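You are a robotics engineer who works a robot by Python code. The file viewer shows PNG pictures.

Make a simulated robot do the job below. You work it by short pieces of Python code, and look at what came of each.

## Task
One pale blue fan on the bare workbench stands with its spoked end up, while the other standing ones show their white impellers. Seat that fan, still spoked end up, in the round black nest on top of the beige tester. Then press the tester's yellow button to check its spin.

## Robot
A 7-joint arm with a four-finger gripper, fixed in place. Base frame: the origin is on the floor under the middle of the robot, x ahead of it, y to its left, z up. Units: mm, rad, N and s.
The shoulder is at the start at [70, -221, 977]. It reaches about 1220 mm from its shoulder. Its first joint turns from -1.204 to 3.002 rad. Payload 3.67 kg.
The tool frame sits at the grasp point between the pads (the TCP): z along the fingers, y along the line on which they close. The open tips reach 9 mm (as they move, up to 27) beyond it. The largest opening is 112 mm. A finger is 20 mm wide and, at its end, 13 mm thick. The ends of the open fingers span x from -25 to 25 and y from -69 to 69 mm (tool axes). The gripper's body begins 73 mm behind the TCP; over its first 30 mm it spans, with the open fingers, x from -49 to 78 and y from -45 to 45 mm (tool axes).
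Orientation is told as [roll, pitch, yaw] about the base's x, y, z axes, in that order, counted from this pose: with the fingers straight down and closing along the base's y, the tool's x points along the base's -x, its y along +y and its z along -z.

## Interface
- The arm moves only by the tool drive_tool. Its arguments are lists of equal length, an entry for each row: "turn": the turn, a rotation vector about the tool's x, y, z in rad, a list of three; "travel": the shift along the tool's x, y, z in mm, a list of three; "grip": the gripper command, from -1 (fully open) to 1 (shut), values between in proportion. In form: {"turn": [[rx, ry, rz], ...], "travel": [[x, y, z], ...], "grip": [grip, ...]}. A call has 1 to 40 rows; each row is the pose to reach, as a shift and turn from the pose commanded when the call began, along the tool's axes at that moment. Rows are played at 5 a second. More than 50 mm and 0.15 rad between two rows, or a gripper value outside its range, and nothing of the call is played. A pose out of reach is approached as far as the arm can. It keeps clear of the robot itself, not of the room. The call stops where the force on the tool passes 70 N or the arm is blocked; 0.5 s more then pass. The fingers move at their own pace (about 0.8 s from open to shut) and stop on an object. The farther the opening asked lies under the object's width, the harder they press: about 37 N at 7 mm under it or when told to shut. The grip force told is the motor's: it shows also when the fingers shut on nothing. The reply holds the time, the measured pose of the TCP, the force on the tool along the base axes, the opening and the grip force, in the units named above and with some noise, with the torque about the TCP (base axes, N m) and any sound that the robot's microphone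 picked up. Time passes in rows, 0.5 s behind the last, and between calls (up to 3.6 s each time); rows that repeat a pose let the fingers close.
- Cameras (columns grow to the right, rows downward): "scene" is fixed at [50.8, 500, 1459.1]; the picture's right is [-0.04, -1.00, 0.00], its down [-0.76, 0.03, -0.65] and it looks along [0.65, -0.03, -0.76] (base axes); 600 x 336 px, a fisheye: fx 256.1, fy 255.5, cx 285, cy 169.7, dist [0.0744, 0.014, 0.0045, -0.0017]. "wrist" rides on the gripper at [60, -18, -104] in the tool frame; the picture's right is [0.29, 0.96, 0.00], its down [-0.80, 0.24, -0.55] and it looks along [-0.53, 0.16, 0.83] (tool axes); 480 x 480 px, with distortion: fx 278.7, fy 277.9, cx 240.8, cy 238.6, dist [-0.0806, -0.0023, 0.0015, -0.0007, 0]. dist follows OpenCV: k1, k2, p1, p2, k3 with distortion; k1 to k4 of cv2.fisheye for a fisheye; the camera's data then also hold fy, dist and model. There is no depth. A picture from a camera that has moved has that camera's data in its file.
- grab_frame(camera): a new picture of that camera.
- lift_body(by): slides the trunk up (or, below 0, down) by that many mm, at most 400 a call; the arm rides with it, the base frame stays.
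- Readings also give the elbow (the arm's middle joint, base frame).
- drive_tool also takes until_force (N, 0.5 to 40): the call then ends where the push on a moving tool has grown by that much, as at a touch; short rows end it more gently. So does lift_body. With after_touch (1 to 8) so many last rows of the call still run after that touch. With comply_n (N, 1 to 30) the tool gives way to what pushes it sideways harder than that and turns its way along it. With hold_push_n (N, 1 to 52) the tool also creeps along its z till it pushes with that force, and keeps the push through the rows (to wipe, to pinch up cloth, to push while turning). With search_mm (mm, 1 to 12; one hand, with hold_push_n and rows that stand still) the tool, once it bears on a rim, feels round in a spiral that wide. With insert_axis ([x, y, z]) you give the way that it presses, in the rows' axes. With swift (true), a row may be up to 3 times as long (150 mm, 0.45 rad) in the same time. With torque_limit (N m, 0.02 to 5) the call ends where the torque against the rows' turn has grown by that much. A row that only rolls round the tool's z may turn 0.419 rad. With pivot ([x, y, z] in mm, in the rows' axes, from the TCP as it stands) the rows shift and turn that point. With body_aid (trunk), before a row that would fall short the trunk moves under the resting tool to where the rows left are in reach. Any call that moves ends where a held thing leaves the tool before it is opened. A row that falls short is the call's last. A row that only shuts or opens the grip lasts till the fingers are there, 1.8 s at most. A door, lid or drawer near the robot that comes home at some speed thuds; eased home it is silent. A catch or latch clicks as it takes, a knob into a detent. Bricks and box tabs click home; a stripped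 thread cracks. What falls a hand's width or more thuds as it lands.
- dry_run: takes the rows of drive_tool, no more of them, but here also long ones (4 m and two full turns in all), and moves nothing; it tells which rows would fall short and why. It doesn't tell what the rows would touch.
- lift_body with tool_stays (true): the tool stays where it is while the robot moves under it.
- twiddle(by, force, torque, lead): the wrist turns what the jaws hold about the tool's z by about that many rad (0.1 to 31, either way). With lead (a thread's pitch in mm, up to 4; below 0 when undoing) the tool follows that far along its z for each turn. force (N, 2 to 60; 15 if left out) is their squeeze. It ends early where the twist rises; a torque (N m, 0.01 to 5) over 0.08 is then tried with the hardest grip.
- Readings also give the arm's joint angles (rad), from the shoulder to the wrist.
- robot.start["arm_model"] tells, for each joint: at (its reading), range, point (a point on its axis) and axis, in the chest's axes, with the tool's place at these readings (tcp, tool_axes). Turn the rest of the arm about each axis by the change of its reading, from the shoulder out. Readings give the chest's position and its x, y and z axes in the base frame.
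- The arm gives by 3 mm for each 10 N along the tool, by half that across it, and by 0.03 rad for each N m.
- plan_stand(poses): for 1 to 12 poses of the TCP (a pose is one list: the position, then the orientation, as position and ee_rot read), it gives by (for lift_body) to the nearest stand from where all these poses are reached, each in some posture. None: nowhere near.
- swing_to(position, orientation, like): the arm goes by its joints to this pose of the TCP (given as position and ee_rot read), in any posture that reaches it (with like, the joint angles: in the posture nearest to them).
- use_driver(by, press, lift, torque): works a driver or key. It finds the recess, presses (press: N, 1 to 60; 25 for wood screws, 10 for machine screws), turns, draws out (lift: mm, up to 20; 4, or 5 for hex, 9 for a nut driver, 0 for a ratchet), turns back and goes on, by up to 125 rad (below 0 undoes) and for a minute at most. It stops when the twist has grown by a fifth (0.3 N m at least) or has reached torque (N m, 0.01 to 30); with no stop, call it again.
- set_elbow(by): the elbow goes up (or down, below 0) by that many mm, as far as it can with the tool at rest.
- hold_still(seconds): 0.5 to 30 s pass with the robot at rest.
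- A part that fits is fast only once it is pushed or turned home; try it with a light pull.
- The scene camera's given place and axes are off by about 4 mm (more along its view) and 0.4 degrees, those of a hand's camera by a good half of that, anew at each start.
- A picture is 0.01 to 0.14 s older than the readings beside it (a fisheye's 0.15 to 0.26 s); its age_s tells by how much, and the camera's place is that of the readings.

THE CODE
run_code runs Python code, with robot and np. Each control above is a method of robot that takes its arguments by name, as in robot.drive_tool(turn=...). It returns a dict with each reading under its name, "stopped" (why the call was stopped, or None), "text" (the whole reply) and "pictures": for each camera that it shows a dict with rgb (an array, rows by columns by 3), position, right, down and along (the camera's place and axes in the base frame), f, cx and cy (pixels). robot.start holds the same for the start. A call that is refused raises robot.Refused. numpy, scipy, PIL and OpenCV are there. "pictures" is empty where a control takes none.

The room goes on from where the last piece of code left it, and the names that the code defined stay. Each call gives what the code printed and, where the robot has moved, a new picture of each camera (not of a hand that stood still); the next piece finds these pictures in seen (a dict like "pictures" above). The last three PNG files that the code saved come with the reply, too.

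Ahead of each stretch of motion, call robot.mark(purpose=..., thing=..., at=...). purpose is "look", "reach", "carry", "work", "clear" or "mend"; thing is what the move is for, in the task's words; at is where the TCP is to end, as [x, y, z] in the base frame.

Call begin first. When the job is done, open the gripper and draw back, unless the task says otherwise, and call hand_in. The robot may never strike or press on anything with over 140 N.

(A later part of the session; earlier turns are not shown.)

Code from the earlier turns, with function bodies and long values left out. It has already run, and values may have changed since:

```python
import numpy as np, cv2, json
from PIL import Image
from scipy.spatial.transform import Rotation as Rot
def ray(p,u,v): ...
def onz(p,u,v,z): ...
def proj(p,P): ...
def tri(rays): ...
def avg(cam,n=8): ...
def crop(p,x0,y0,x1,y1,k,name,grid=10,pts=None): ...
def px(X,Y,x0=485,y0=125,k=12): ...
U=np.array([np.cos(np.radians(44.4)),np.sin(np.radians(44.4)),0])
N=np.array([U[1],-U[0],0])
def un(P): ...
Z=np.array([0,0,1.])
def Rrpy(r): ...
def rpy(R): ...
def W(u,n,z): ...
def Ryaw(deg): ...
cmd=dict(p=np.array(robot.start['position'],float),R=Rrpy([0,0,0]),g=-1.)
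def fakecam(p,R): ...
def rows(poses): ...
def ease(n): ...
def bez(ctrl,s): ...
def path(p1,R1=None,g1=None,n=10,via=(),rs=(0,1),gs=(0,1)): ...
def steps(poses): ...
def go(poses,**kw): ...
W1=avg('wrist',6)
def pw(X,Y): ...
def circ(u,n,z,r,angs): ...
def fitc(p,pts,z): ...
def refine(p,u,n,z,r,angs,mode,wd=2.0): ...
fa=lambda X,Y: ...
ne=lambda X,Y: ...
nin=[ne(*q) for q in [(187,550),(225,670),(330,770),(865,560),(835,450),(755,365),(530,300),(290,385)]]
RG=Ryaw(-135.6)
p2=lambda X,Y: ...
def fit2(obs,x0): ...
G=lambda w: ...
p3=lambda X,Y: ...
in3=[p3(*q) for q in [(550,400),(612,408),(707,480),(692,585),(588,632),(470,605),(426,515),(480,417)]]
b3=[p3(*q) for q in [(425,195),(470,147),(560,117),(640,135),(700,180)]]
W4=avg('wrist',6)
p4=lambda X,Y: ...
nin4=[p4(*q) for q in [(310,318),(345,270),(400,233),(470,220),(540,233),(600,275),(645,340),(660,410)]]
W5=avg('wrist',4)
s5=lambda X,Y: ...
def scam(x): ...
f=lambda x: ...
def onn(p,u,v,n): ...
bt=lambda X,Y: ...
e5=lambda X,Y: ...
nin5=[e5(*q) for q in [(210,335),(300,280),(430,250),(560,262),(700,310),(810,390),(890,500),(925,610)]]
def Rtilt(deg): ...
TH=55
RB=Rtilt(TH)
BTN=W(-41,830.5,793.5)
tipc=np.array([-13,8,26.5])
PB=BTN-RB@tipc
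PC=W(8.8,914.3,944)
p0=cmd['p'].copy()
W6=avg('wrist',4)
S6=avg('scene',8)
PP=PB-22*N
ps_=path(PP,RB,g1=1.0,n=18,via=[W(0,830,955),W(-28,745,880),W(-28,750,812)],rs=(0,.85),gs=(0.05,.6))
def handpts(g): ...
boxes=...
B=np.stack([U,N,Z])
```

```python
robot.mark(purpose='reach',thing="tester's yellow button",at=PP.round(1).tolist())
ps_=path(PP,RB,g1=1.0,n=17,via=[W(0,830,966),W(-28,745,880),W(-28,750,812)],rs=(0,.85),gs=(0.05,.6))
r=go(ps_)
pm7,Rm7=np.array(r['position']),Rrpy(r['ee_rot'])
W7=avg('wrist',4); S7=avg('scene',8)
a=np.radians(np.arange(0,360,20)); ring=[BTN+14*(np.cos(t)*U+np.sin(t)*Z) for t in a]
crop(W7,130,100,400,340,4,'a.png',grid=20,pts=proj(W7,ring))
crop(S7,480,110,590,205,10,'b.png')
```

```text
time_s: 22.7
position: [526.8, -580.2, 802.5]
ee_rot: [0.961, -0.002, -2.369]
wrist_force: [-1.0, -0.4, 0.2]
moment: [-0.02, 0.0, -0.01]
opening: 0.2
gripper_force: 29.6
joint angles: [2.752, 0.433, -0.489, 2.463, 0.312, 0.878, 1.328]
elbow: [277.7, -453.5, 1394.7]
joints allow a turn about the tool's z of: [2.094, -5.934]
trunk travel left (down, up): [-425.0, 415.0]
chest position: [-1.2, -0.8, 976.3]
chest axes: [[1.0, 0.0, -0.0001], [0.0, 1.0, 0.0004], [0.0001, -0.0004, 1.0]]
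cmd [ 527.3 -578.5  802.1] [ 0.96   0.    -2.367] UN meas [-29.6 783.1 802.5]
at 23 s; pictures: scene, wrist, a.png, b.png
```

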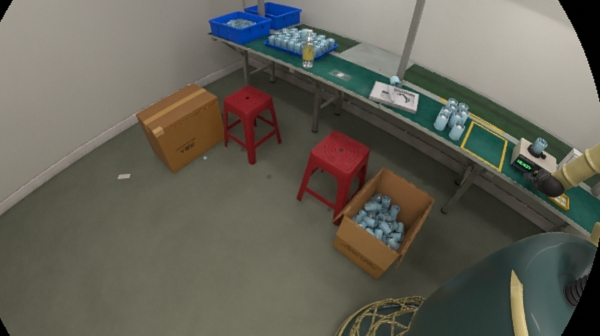

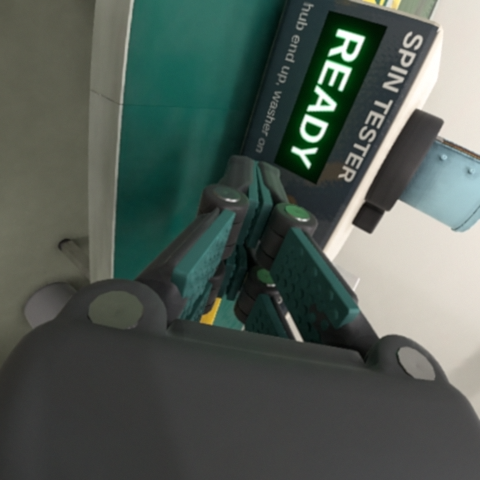

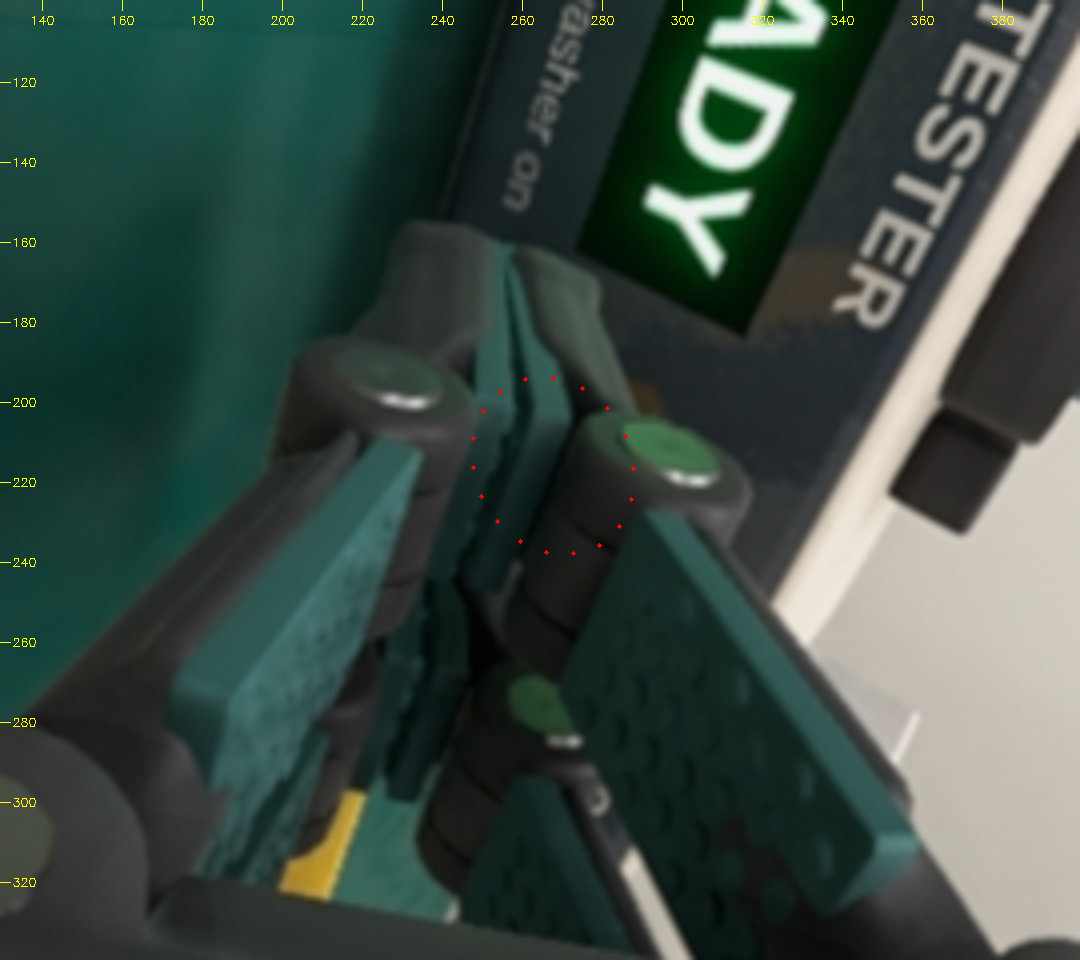

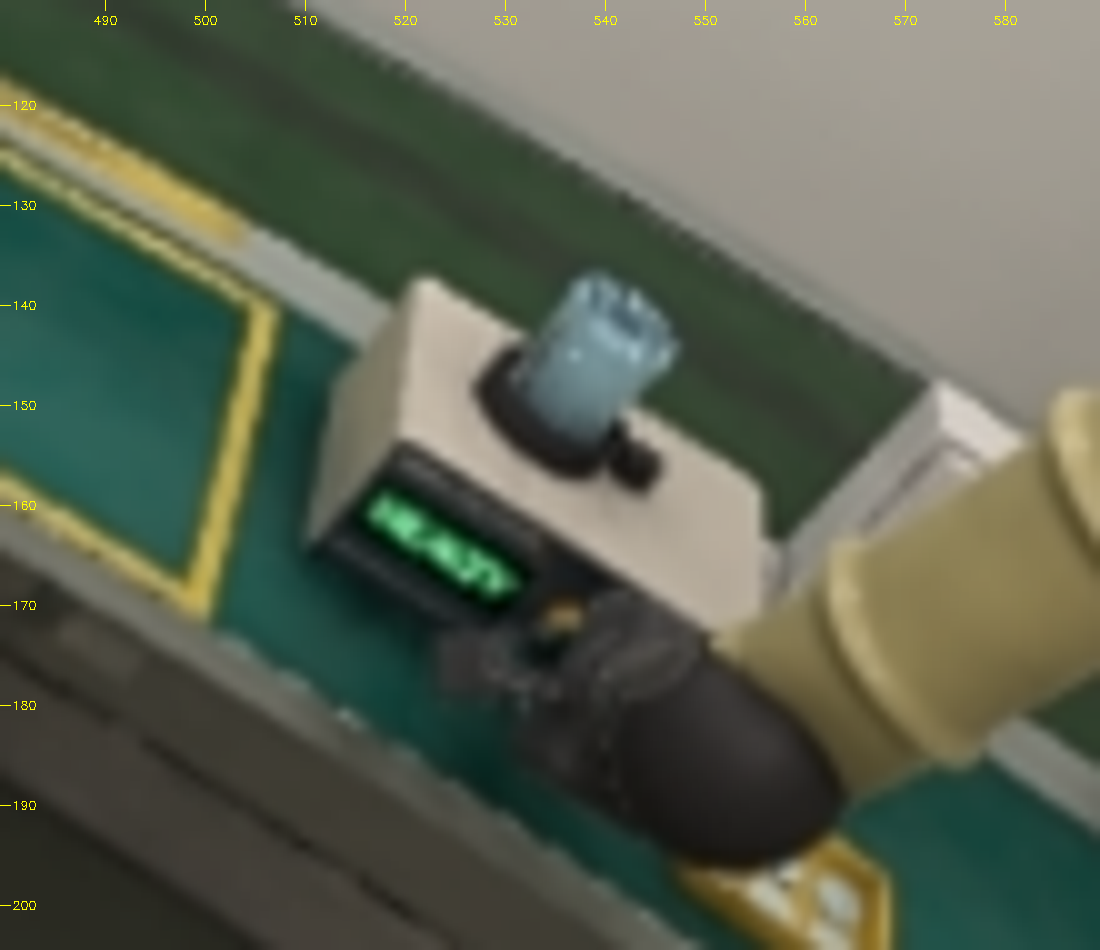

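```python
print(proj(W7,[W(-41,841,793.5)+14*(np.cos(t)*U+np.sin(t)*Z) for t in np.radians([0,30,60,90])]).round())
robot.mark(purpose='work',thing="tester's yellow button",at=(PB+5*N).round(1).tolist())
p0=cmd['p'].copy()
ps_=[(p0+d*N+min(1,d/12)*0.8*U,RB,1.0) for d in (4,9,13.5,17,19.5,21.5,23,24.5,26,27.3,28.6,29.9,31.2)]
r=go(ps_,until_force=8)
W8=avg('wrist',1); S8=avg('scene',4)
Image.fromarray(np.rot90(W8['rgb'],1)).resize((960,960),Image.BICUBIC).save('a.png')
crop(S8,480,110,590,205,10,'b.png')
```

```text
[[283. 193.]
 [291. 201.]
 [295. 212.]
 [293. 223.]]
time_s: 25.8
position: [545.5, -597.6, 802.2]
ee_rot: [0.961, -0.001, -2.37]
wrist_force: [-2.4, 2.2, 0.2]
moment: [0.02, 0.01, -0.03]
opening: 0.2
gripper_force: 29.3
joint angles: [2.742, 0.442, -0.492, 2.405, 0.314, 0.834, 1.312]
elbow: [278.9, -460.5, 1389.2]
joints allow a turn about the tool's z of: [2.094, -5.934]
trunk travel left (down, up): [-425.0, 415.0]
chest position: [-1.3, -0.7, 976.3]
chest axes: [[1.0, 0.0001, 0.0], [-0.0001, 1.0, 0.0003], [0.0, -0.0003, 1.0]]
heard: click
stopped in row 13: the force on the tool changed by as much as was asked; the commanded pose now lies on the row's line, as far along as the tool got
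cmd [ 545.5 -597.6  802.2] [ 9.61e-01 -1.00e-03 -2.37e+00] UN meas [-28.4 808.6 802.2]
at 28 s; pictures: scene, wrist, a.png, b.png
```

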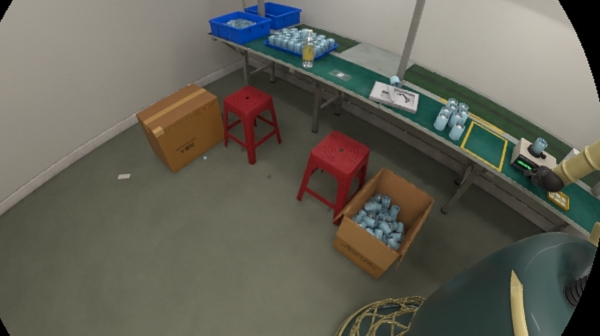

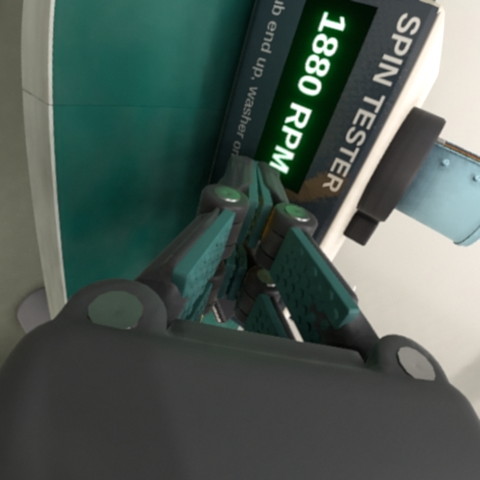

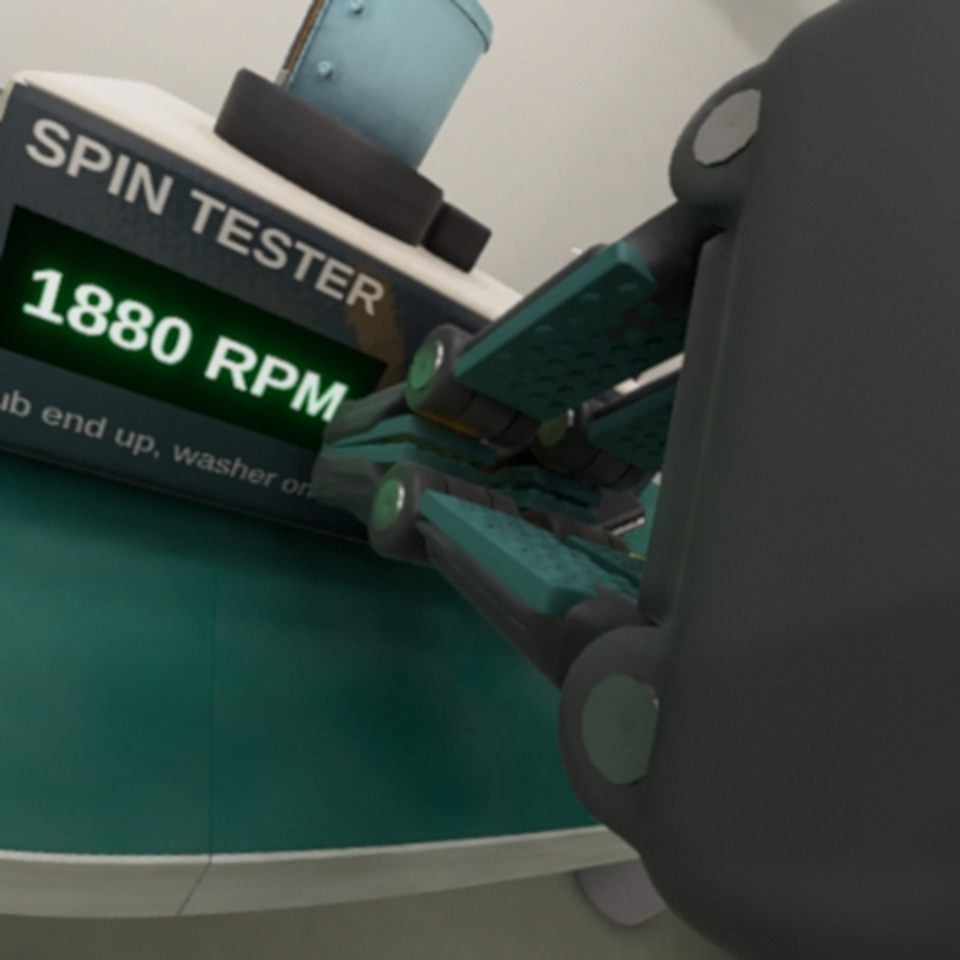

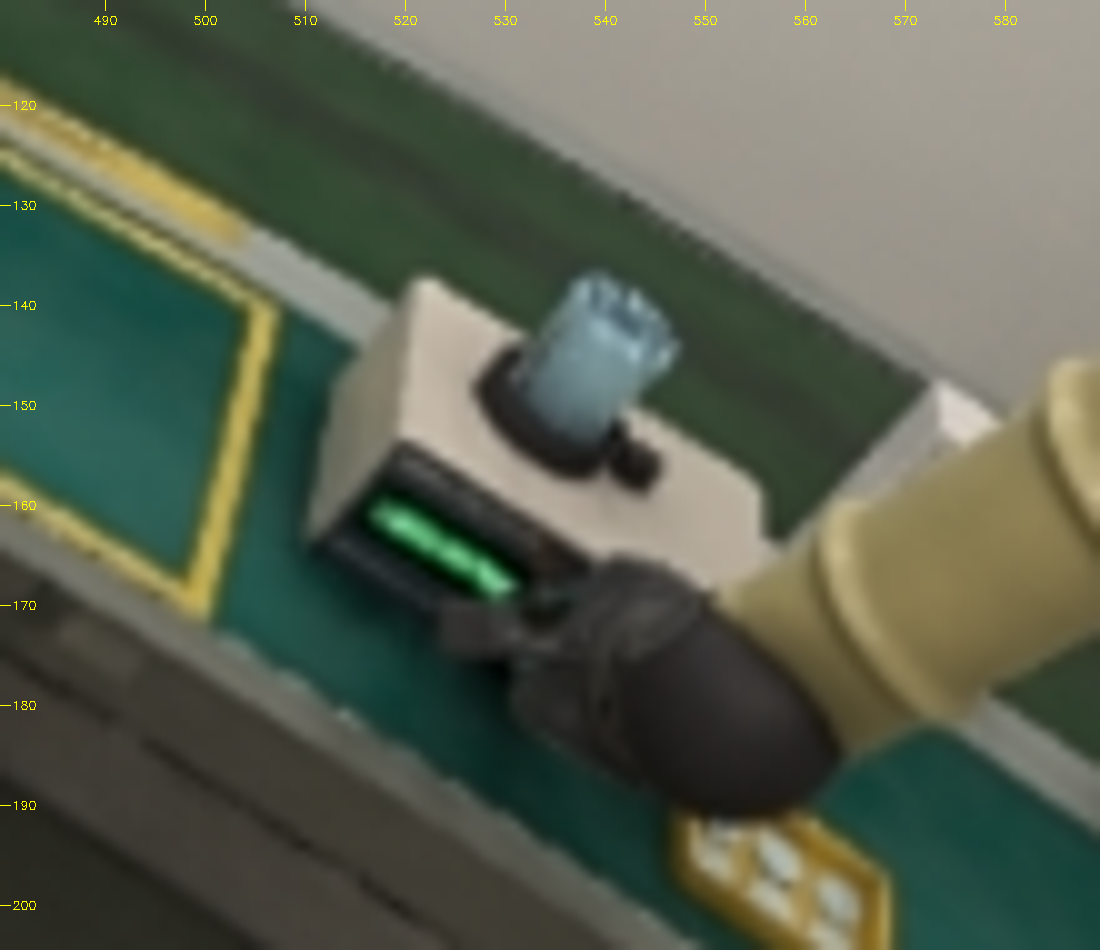

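```python
PE=W(-20,735,935)
ps_=path(PE,Rtilt(30),g1=-1.0,n=12,via=[W(-27,755,806),W(-25,740,860)],rs=(.1,1),gs=(.45,1))
print(steps(ps_))
for p,R,g in ps_:
    Q=(p+handpts(g)@R.T)@B.T
    print(un(p),round(g,2),{k:int(np.linalg.norm(np.maximum(0,np.maximum(np.array(a)-Q,Q-np.array(b))),axis=1).min()) for k,(a,b) in boxes.items()})
d=robot.dry_run(**rows(ps_))['text']; print(d)
if 'every row is in reach' in d:
    robot.mark(purpose='clear',thing="tester's yellow button",at=PE.round(1).tolist())
    r=go(ps_)
    W9=avg('wrist',2); S9=avg('scene',6)
    Image.fromarray(np.rot90(W9['rgb'],1)).resize((960,960),Image.BICUBIC).save('a.png')
    crop(S9,420,80,590,215,7,'b.png')
```

```text
(np.float64(21.61057058187767), 0.06154211862116989)
[-28.3 805.7 802.5] 1.0 {'bench': 30, 'tester': 2, 'fan': 60, 'nest': 53, 'knob': 10, 'tray': 73}
[-28.1 797.9 803.7] 1.0 {'bench': 31, 'tester': 10, 'fan': 67, 'nest': 59, 'knob': 10, 'tray': 76}
[-27.7 786.8 807.3] 1.0 {'bench': 34, 'tester': 21, 'fan': 76, 'nest': 67, 'knob': 11, 'tray': 77}
[-27.2 774.7 814.4] 1.0 {'bench': 41, 'tester': 34, 'fan': 86, 'nest': 77, 'knob': 17, 'tray': 78}
[-26.4 763.2 825.9] 1.0 {'bench': 52, 'tester': 46, 'fan': 95, 'nest': 86, 'knob': 28, 'tray': 81}
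[-25.5 753.6 841.9] 0.82 {'bench': 63, 'tester': 52, 'fan': 101, 'nest': 92, 'knob': 38, 'tray': 86}
[-24.5 746.3 861.3] 0.36 {'bench': 74, 'tester': 58, 'fan': 99, 'nest': 91, 'knob': 54, 'tray': 94}
[-23.3 741.2 882.3] -0.07 {'bench': 90, 'tester': 72, 'fan': 95, 'nest': 92, 'knob': 72, 'tray': 107}
[-22.1 738.1 902.5] -0.45 {'bench': 108, 'tester': 88, 'fan': 90, 'nest': 99, 'knob': 91, 'tray': 122}
[-21.  736.2 919.5] -0.74 {'bench': 125, 'tester': 102, 'fan': 89, 'nest': 107, 'knob': 108, 'tray': 137}
[-20.3 735.3 930.9] -0.93 {'bench': 136, 'tester': 112, 'fan': 90, 'nest': 114, 'knob': 120, 'tray': 146}
[-20. 735. 935.] -1.0 {'bench': 140, 'tester': 116, 'fan': 91, 'nest': 117, 'knob': 124, 'tray': 150}
every row is in reach
time_s: 33.6
position: [501.7, -539.9, 935.7]
ee_rot: [0.521, -0.001, -2.365]
wrist_force: [0.0, -0.4, -0.3]
moment: [-0.02, 0.03, -0.03]
opening: 112.0
gripper_force: 0.0
joint angles: [2.927, -0.061, -0.679, 2.353, 0.578, -0.169, 1.206]
elbow: [207.9, -210.3, 1477.9]
joints allow a turn about the tool's z of: [1.745, -4.538]
trunk travel left (down, up): [-425.0, 415.0]
chest position: [-0.8, -0.5, 976.2]
chest axes: [[1.0, 0.0, -0.0005], [0.0, 1.0, 0.0001], [0.0005, -0.0001, 1.0]]
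cmd [ 500.  -539.1  935. ] [ 0.524  0.    -2.367] UN meas [-19.3 736.8 935.7]
at 34 s; pictures: scene, wrist, a.png, b.png
```

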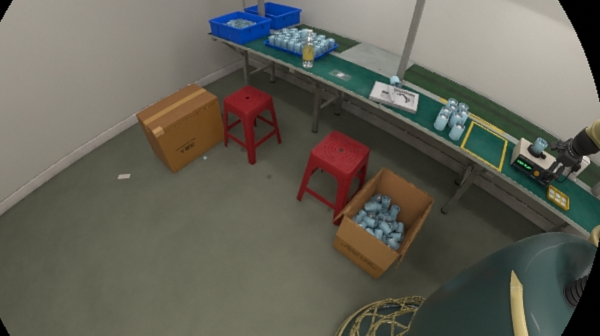

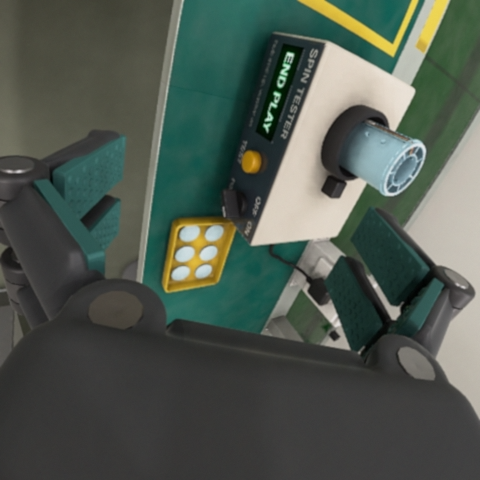

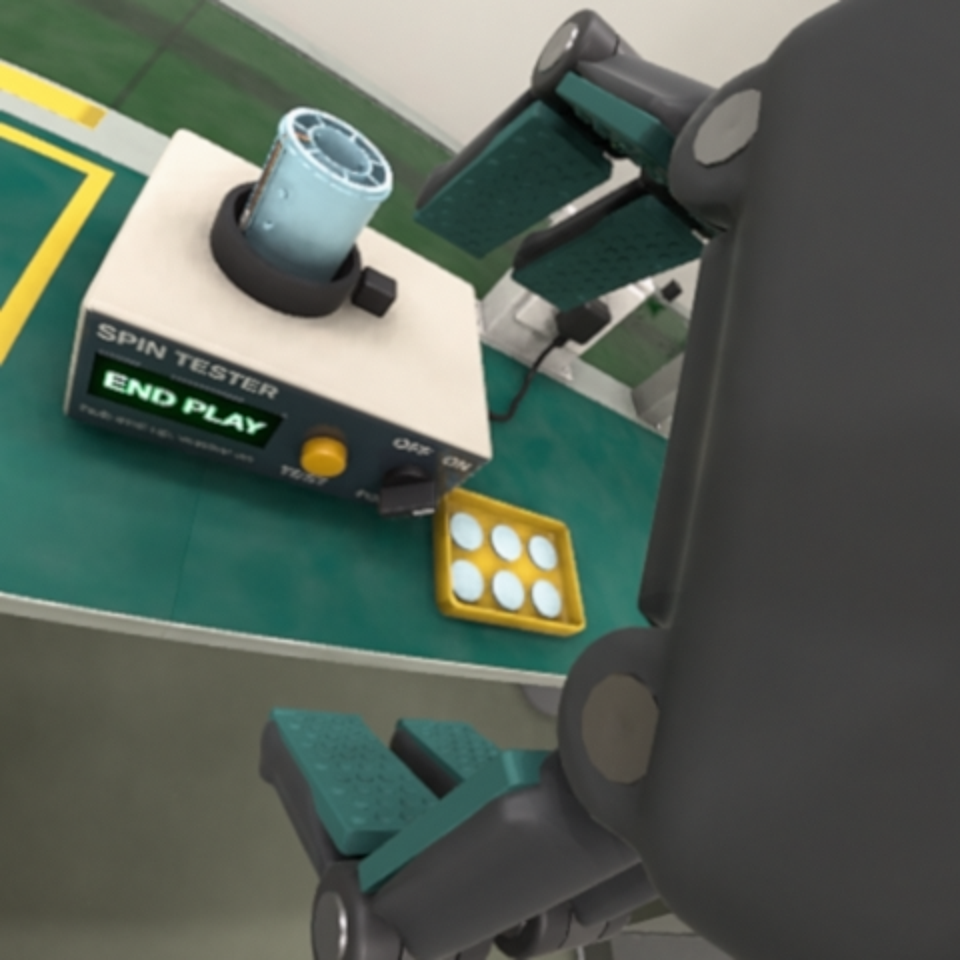

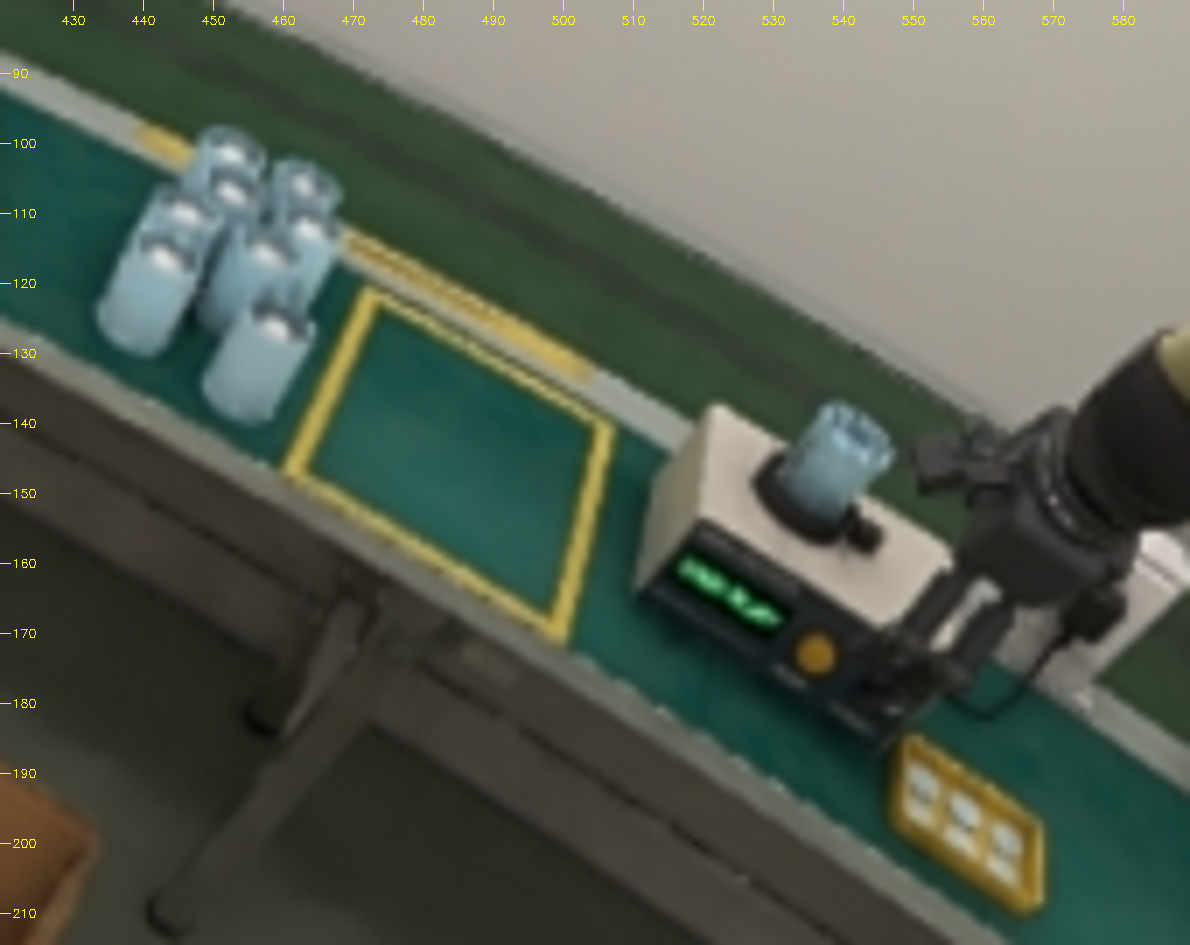

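Request:
hand_in()

```text
Handed in.
```

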